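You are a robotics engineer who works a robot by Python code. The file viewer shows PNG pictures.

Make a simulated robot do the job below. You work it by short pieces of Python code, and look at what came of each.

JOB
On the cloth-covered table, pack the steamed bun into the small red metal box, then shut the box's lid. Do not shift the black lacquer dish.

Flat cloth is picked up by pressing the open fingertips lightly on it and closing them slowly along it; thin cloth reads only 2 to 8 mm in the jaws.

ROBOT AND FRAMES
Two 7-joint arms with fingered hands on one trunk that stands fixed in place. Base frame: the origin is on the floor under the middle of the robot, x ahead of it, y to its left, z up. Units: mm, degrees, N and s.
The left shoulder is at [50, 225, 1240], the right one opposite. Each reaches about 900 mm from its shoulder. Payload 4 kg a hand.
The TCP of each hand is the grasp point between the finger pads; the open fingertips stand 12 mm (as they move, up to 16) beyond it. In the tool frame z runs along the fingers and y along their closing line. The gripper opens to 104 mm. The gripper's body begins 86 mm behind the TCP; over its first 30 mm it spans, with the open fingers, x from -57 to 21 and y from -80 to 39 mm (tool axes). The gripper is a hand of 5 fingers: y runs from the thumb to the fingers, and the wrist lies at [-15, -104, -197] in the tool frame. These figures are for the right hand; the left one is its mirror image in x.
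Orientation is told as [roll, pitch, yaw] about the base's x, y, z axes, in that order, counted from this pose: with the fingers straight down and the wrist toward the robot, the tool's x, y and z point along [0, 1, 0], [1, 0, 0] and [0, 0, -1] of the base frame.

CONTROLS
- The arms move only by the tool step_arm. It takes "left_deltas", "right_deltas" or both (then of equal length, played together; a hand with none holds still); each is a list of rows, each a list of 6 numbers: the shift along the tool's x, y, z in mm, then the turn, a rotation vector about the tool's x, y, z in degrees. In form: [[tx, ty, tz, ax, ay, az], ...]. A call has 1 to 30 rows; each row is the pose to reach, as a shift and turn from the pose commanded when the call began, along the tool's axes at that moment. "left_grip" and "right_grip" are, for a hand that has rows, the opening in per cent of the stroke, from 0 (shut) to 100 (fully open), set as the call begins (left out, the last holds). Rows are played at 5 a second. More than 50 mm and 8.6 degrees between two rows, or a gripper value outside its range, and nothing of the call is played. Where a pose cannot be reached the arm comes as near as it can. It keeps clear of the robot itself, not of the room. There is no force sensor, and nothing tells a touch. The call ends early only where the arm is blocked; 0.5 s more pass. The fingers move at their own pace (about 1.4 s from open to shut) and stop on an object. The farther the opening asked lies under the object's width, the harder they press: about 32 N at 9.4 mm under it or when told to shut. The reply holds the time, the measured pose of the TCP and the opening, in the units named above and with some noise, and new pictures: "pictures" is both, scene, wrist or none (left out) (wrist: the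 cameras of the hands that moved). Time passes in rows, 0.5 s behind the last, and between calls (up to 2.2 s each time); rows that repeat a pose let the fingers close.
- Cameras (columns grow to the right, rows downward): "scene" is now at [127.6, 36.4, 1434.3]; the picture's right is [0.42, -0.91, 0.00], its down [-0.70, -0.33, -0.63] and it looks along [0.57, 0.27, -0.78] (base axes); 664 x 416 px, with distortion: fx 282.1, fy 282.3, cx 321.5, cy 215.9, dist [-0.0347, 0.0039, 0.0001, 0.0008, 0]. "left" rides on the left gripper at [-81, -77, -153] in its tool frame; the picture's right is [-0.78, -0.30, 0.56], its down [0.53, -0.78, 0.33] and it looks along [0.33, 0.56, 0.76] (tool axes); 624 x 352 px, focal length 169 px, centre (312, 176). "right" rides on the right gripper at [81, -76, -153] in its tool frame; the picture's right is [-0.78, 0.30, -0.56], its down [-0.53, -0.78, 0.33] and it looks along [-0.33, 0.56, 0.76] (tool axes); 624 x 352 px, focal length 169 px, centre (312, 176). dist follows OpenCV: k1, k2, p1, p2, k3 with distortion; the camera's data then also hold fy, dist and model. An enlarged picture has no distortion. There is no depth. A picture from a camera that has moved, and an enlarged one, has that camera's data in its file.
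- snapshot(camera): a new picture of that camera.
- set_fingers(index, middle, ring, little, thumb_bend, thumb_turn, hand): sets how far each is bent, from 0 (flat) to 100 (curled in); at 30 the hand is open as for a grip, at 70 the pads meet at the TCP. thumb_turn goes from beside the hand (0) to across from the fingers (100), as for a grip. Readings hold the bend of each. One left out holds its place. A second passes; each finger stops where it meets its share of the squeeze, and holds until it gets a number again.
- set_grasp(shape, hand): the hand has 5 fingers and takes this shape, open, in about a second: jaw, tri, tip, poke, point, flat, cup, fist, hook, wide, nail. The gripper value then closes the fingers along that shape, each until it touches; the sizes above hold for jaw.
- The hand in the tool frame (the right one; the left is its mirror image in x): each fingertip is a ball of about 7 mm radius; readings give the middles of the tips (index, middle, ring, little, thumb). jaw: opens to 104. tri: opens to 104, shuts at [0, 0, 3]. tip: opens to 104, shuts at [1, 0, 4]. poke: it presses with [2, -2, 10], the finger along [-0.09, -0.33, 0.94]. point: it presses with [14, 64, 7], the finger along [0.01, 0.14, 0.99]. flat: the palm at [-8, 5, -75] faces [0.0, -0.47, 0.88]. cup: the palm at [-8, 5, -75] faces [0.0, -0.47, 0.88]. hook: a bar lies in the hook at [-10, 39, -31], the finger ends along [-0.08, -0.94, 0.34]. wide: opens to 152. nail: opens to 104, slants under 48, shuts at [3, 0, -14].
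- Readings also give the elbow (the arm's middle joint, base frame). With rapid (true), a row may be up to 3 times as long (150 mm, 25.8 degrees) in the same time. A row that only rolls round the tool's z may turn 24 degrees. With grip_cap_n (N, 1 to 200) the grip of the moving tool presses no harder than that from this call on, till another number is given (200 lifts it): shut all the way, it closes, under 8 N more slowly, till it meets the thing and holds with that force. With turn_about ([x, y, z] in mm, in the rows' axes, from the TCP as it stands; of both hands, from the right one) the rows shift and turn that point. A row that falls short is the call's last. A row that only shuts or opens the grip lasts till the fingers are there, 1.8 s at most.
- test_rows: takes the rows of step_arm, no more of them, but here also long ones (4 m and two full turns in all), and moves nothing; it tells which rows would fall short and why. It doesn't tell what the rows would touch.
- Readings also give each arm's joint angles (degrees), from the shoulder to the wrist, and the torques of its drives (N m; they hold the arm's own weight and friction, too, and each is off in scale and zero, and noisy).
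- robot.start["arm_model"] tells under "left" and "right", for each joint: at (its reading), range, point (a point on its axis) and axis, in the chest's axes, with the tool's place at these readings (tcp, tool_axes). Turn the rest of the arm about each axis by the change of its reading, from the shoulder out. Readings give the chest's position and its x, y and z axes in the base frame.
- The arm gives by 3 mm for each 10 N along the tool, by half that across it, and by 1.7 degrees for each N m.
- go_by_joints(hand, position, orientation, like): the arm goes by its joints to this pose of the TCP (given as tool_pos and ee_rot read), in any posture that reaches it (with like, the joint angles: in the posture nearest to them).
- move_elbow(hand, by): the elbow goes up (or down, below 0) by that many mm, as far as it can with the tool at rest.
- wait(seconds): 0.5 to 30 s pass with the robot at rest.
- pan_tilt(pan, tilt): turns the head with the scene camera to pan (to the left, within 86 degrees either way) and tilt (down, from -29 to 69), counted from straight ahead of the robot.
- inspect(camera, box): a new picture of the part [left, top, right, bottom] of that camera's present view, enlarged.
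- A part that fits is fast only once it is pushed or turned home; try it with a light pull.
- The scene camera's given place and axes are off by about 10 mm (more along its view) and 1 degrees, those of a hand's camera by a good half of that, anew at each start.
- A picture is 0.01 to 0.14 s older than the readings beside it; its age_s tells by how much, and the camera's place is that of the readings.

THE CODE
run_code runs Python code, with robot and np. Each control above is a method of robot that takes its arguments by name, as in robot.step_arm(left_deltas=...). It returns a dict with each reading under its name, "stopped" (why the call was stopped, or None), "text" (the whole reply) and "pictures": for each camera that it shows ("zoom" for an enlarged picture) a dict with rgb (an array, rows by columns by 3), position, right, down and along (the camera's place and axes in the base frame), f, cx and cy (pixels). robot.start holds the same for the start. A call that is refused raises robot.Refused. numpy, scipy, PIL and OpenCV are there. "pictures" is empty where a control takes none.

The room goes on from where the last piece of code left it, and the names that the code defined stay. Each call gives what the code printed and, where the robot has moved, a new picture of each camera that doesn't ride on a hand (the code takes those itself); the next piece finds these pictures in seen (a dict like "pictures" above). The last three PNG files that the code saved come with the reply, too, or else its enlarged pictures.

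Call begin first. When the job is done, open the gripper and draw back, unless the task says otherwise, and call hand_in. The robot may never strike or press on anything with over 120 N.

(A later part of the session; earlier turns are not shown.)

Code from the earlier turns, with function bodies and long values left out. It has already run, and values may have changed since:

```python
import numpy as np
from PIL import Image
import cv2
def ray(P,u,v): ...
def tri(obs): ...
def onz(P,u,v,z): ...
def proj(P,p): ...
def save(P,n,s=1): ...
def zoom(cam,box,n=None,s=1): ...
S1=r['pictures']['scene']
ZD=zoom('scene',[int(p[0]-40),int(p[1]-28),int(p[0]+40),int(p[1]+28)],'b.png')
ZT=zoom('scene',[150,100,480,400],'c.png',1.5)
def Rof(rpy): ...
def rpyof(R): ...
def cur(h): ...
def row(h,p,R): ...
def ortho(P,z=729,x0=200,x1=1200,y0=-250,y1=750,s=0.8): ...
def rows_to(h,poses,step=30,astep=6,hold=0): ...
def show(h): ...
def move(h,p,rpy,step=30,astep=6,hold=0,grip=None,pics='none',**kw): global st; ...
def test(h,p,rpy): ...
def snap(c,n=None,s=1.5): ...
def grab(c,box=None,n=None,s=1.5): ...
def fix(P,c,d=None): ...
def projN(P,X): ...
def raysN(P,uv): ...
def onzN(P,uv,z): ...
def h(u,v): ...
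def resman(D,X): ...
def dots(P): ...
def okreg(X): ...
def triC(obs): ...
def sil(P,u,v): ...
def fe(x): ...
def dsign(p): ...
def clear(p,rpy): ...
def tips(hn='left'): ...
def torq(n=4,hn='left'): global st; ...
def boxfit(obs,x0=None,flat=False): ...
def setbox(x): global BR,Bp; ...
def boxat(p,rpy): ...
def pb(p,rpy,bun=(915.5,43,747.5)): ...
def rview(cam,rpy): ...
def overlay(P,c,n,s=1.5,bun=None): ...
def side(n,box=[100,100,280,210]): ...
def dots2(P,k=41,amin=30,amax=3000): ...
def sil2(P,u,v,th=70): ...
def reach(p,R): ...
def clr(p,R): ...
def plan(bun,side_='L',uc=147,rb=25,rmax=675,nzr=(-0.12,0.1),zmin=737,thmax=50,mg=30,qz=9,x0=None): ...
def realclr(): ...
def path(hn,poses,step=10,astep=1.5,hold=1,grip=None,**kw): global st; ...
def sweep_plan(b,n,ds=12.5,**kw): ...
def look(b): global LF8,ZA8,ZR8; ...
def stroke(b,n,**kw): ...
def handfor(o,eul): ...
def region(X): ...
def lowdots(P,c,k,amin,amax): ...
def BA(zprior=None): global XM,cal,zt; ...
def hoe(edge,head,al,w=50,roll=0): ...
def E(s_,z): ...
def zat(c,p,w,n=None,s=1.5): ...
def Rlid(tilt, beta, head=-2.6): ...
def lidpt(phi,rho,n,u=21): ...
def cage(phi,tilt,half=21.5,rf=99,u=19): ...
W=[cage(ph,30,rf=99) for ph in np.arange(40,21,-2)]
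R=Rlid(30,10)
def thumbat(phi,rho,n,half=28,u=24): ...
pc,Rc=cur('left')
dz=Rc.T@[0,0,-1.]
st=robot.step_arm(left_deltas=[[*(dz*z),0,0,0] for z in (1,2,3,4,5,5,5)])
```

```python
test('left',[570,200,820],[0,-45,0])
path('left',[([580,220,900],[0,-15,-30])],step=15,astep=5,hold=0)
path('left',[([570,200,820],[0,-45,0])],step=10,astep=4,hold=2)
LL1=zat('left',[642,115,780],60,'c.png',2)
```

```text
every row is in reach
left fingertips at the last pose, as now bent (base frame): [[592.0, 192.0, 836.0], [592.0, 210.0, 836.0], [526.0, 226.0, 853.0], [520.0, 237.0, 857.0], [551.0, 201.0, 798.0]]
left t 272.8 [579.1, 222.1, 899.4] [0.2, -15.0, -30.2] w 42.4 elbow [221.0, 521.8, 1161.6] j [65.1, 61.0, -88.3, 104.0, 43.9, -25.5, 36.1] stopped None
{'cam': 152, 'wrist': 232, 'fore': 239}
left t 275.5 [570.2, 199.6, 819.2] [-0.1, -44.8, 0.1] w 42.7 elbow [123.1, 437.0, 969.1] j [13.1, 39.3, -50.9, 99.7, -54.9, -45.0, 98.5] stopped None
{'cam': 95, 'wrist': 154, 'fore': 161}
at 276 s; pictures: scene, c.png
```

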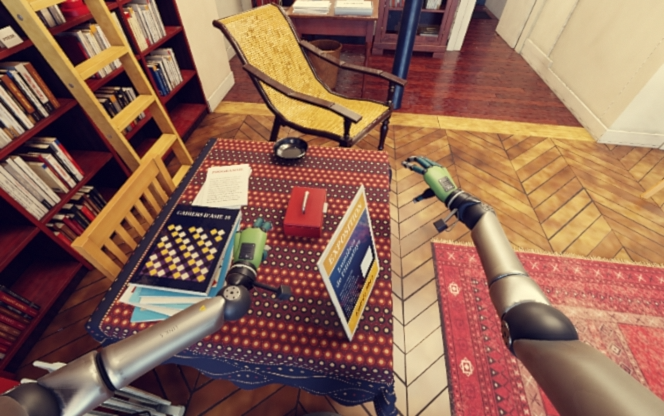

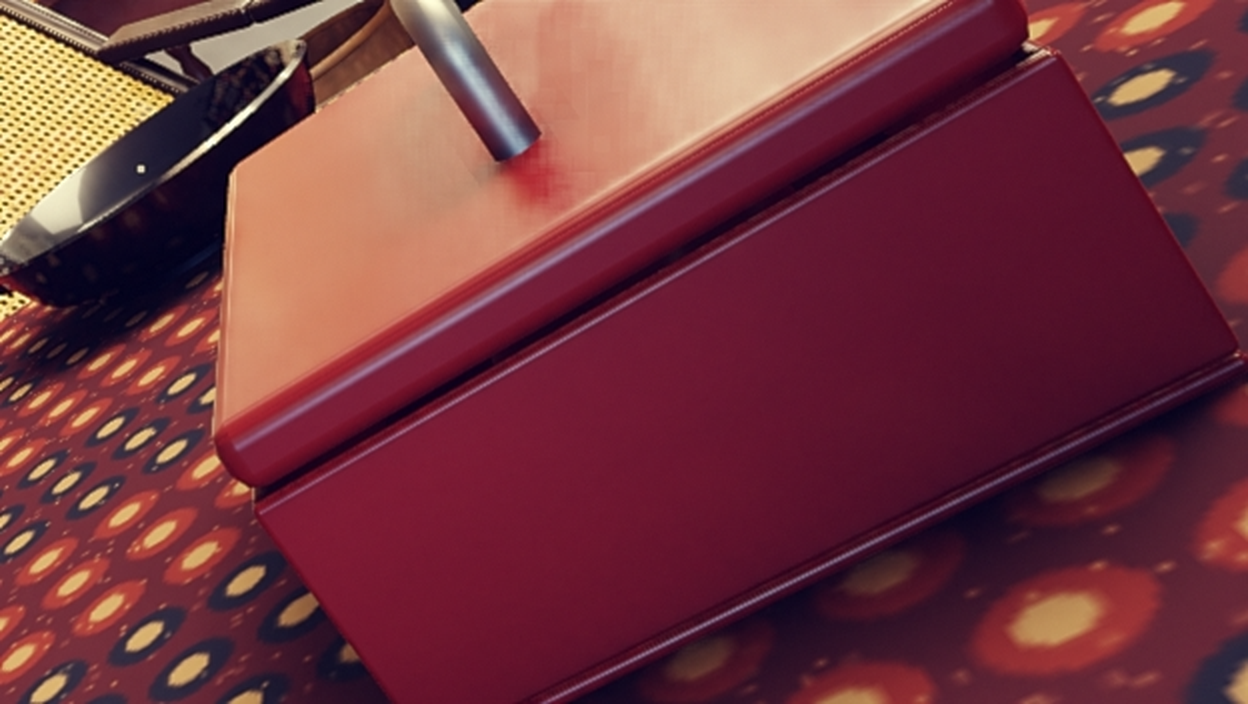

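```python
path('left',[([550,250,900],[0,-30,0]),([490,390,1020],[0,-10,5])],step=25,astep=5,hold=1,grip_cap_n=200)
st=robot.set_grasp(shape='jaw',hand='left')
move('right',[700,-290,1020],[0,-25,20],step=30,hold=0)
move('right',[600,-280,1050],[0,-10,12],step=30,hold=1)
st=robot.pan_tilt(pan=5,tilt=45)
st=robot.wait(seconds=2)
F=zoom('scene',[150,100,480,400],'a.png',1.5)
a=F['rgb'].astype(int);b=ZT['rgb'].astype(int)
Image.fromarray(((a+b)//2).astype(np.uint8)).resize((996,622)).save('b.png')
p=proj(S1,[1042,204,760]);F2=zoom('scene',[int(p[0]-40),int(p[1]-28),int(p[0]+40),int(p[1]+28)])
Image.fromarray(np.hstack([ZD['rgb'][60:380,130:530],F2['rgb'][60:380,130:530]])).save('c.png')
g=lambda P:cv2.cvtColor(P['rgb'],cv2.COLOR_RGB2GRAY).astype(np.float32)
for n,(y0,y1,x0,x1) in dict(dish=(150,280,215,440),cloth=(200,340,470,640)).items():
    print(n,cv2.phaseCorrelate(g(ZD)[y0:y1,x0:x1].copy(),g(F2)[y0:y1,x0:x1].copy()))
show('left');show('right')
```

```text
left t 278.6 [489.8, 390.2, 1020.5] [-0.3, -10.2, 5.1] w 42.7 elbow [77.2, 575.9, 1227.0] j [33.7, 88.1, -41.3, 125.2, 46.7, -52.3, 56.6] stopped None
{'cam': 266, 'wrist': 343, 'fore': 350}
right t 281.4 [699.9, -289.6, 1021.3] [-0.1, -24.6, 19.7] w 103.5 elbow [237.8, -479.6, 1087.3] j [47.0, 48.6, -39.0, 88.9, 55.6, -42.4, 6.8] stopped None
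right t 282.6 [598.0, -282.2, 1047.9] [-0.3, -10.4, 12.2] w 103.5 elbow [213.0, -507.4, 1114.1] j [47.7, 55.8, -37.8, 109.0, 51.2, -68.0, 27.4] stopped None
dish ((0.4668625664798327, 2.3084303219361857), 0.9295708238892104)
cloth ((-0.048253028376834095, 1.6373766430358216), 1.0015205453943323)
left t 285.7 [489.8, 390.3, 1020.7] [-0.3, -10.2, 5.1] w 103.5 elbow [77.2, 575.9, 1227.0] j [33.7, 88.1, -41.3, 125.2, 46.7, -52.3, 56.6] stopped None
right t 285.7 [598.3, -282.1, 1047.8] [-0.2, -10.3, 12.3] w 103.5 elbow [213.9, -504.8, 1110.7] j [47.7, 55.8, -37.9, 108.8, 51.3, -68.0, 27.3] stopped None
at 286 s; pictures: scene, a.png, b.png, c.png
```

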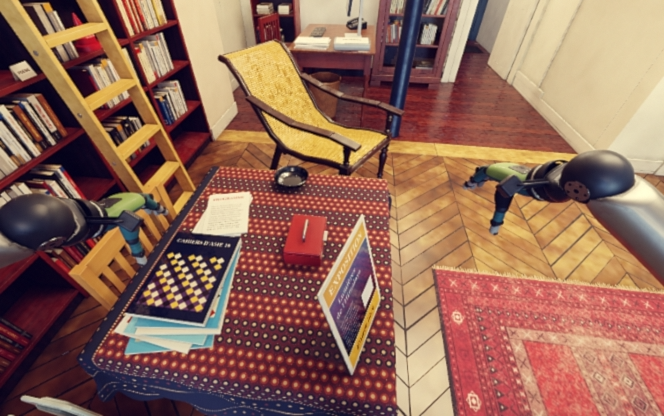

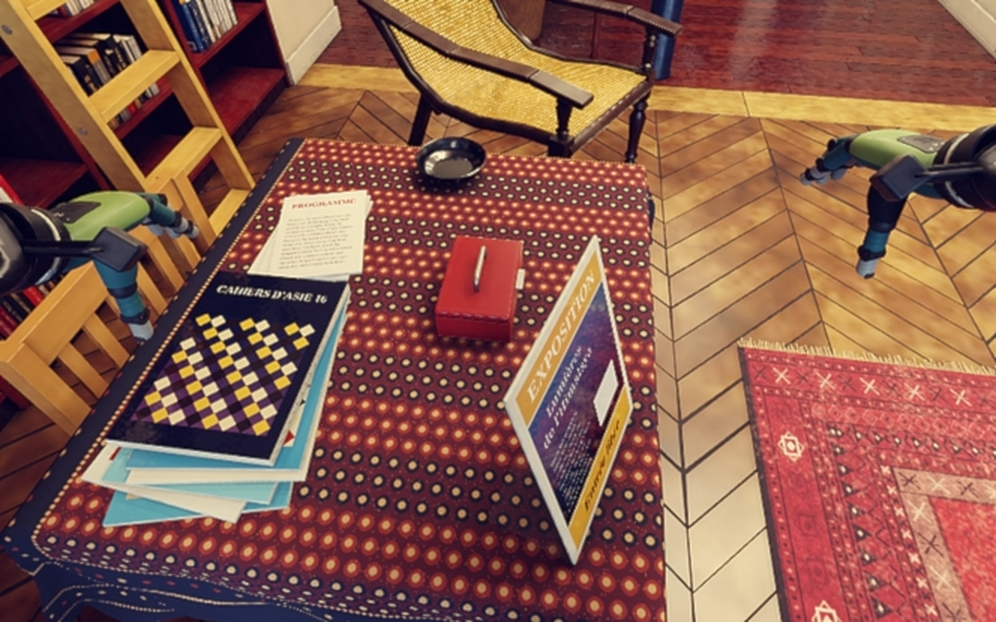

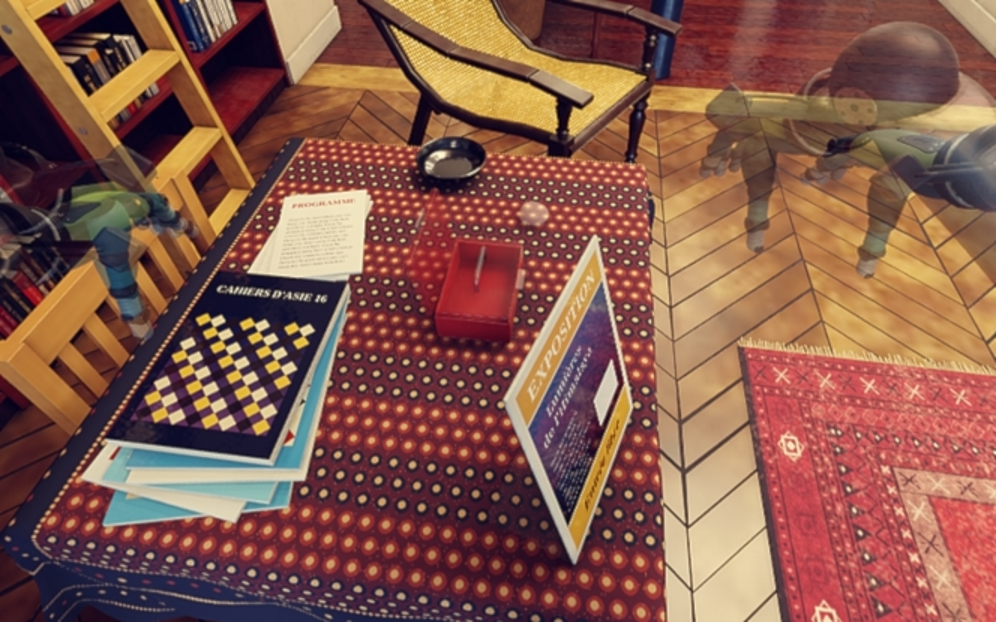

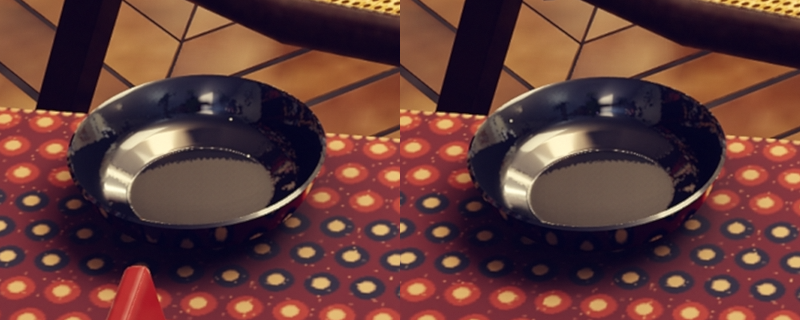

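Request:
hand_in()

```text
Handed in.
```

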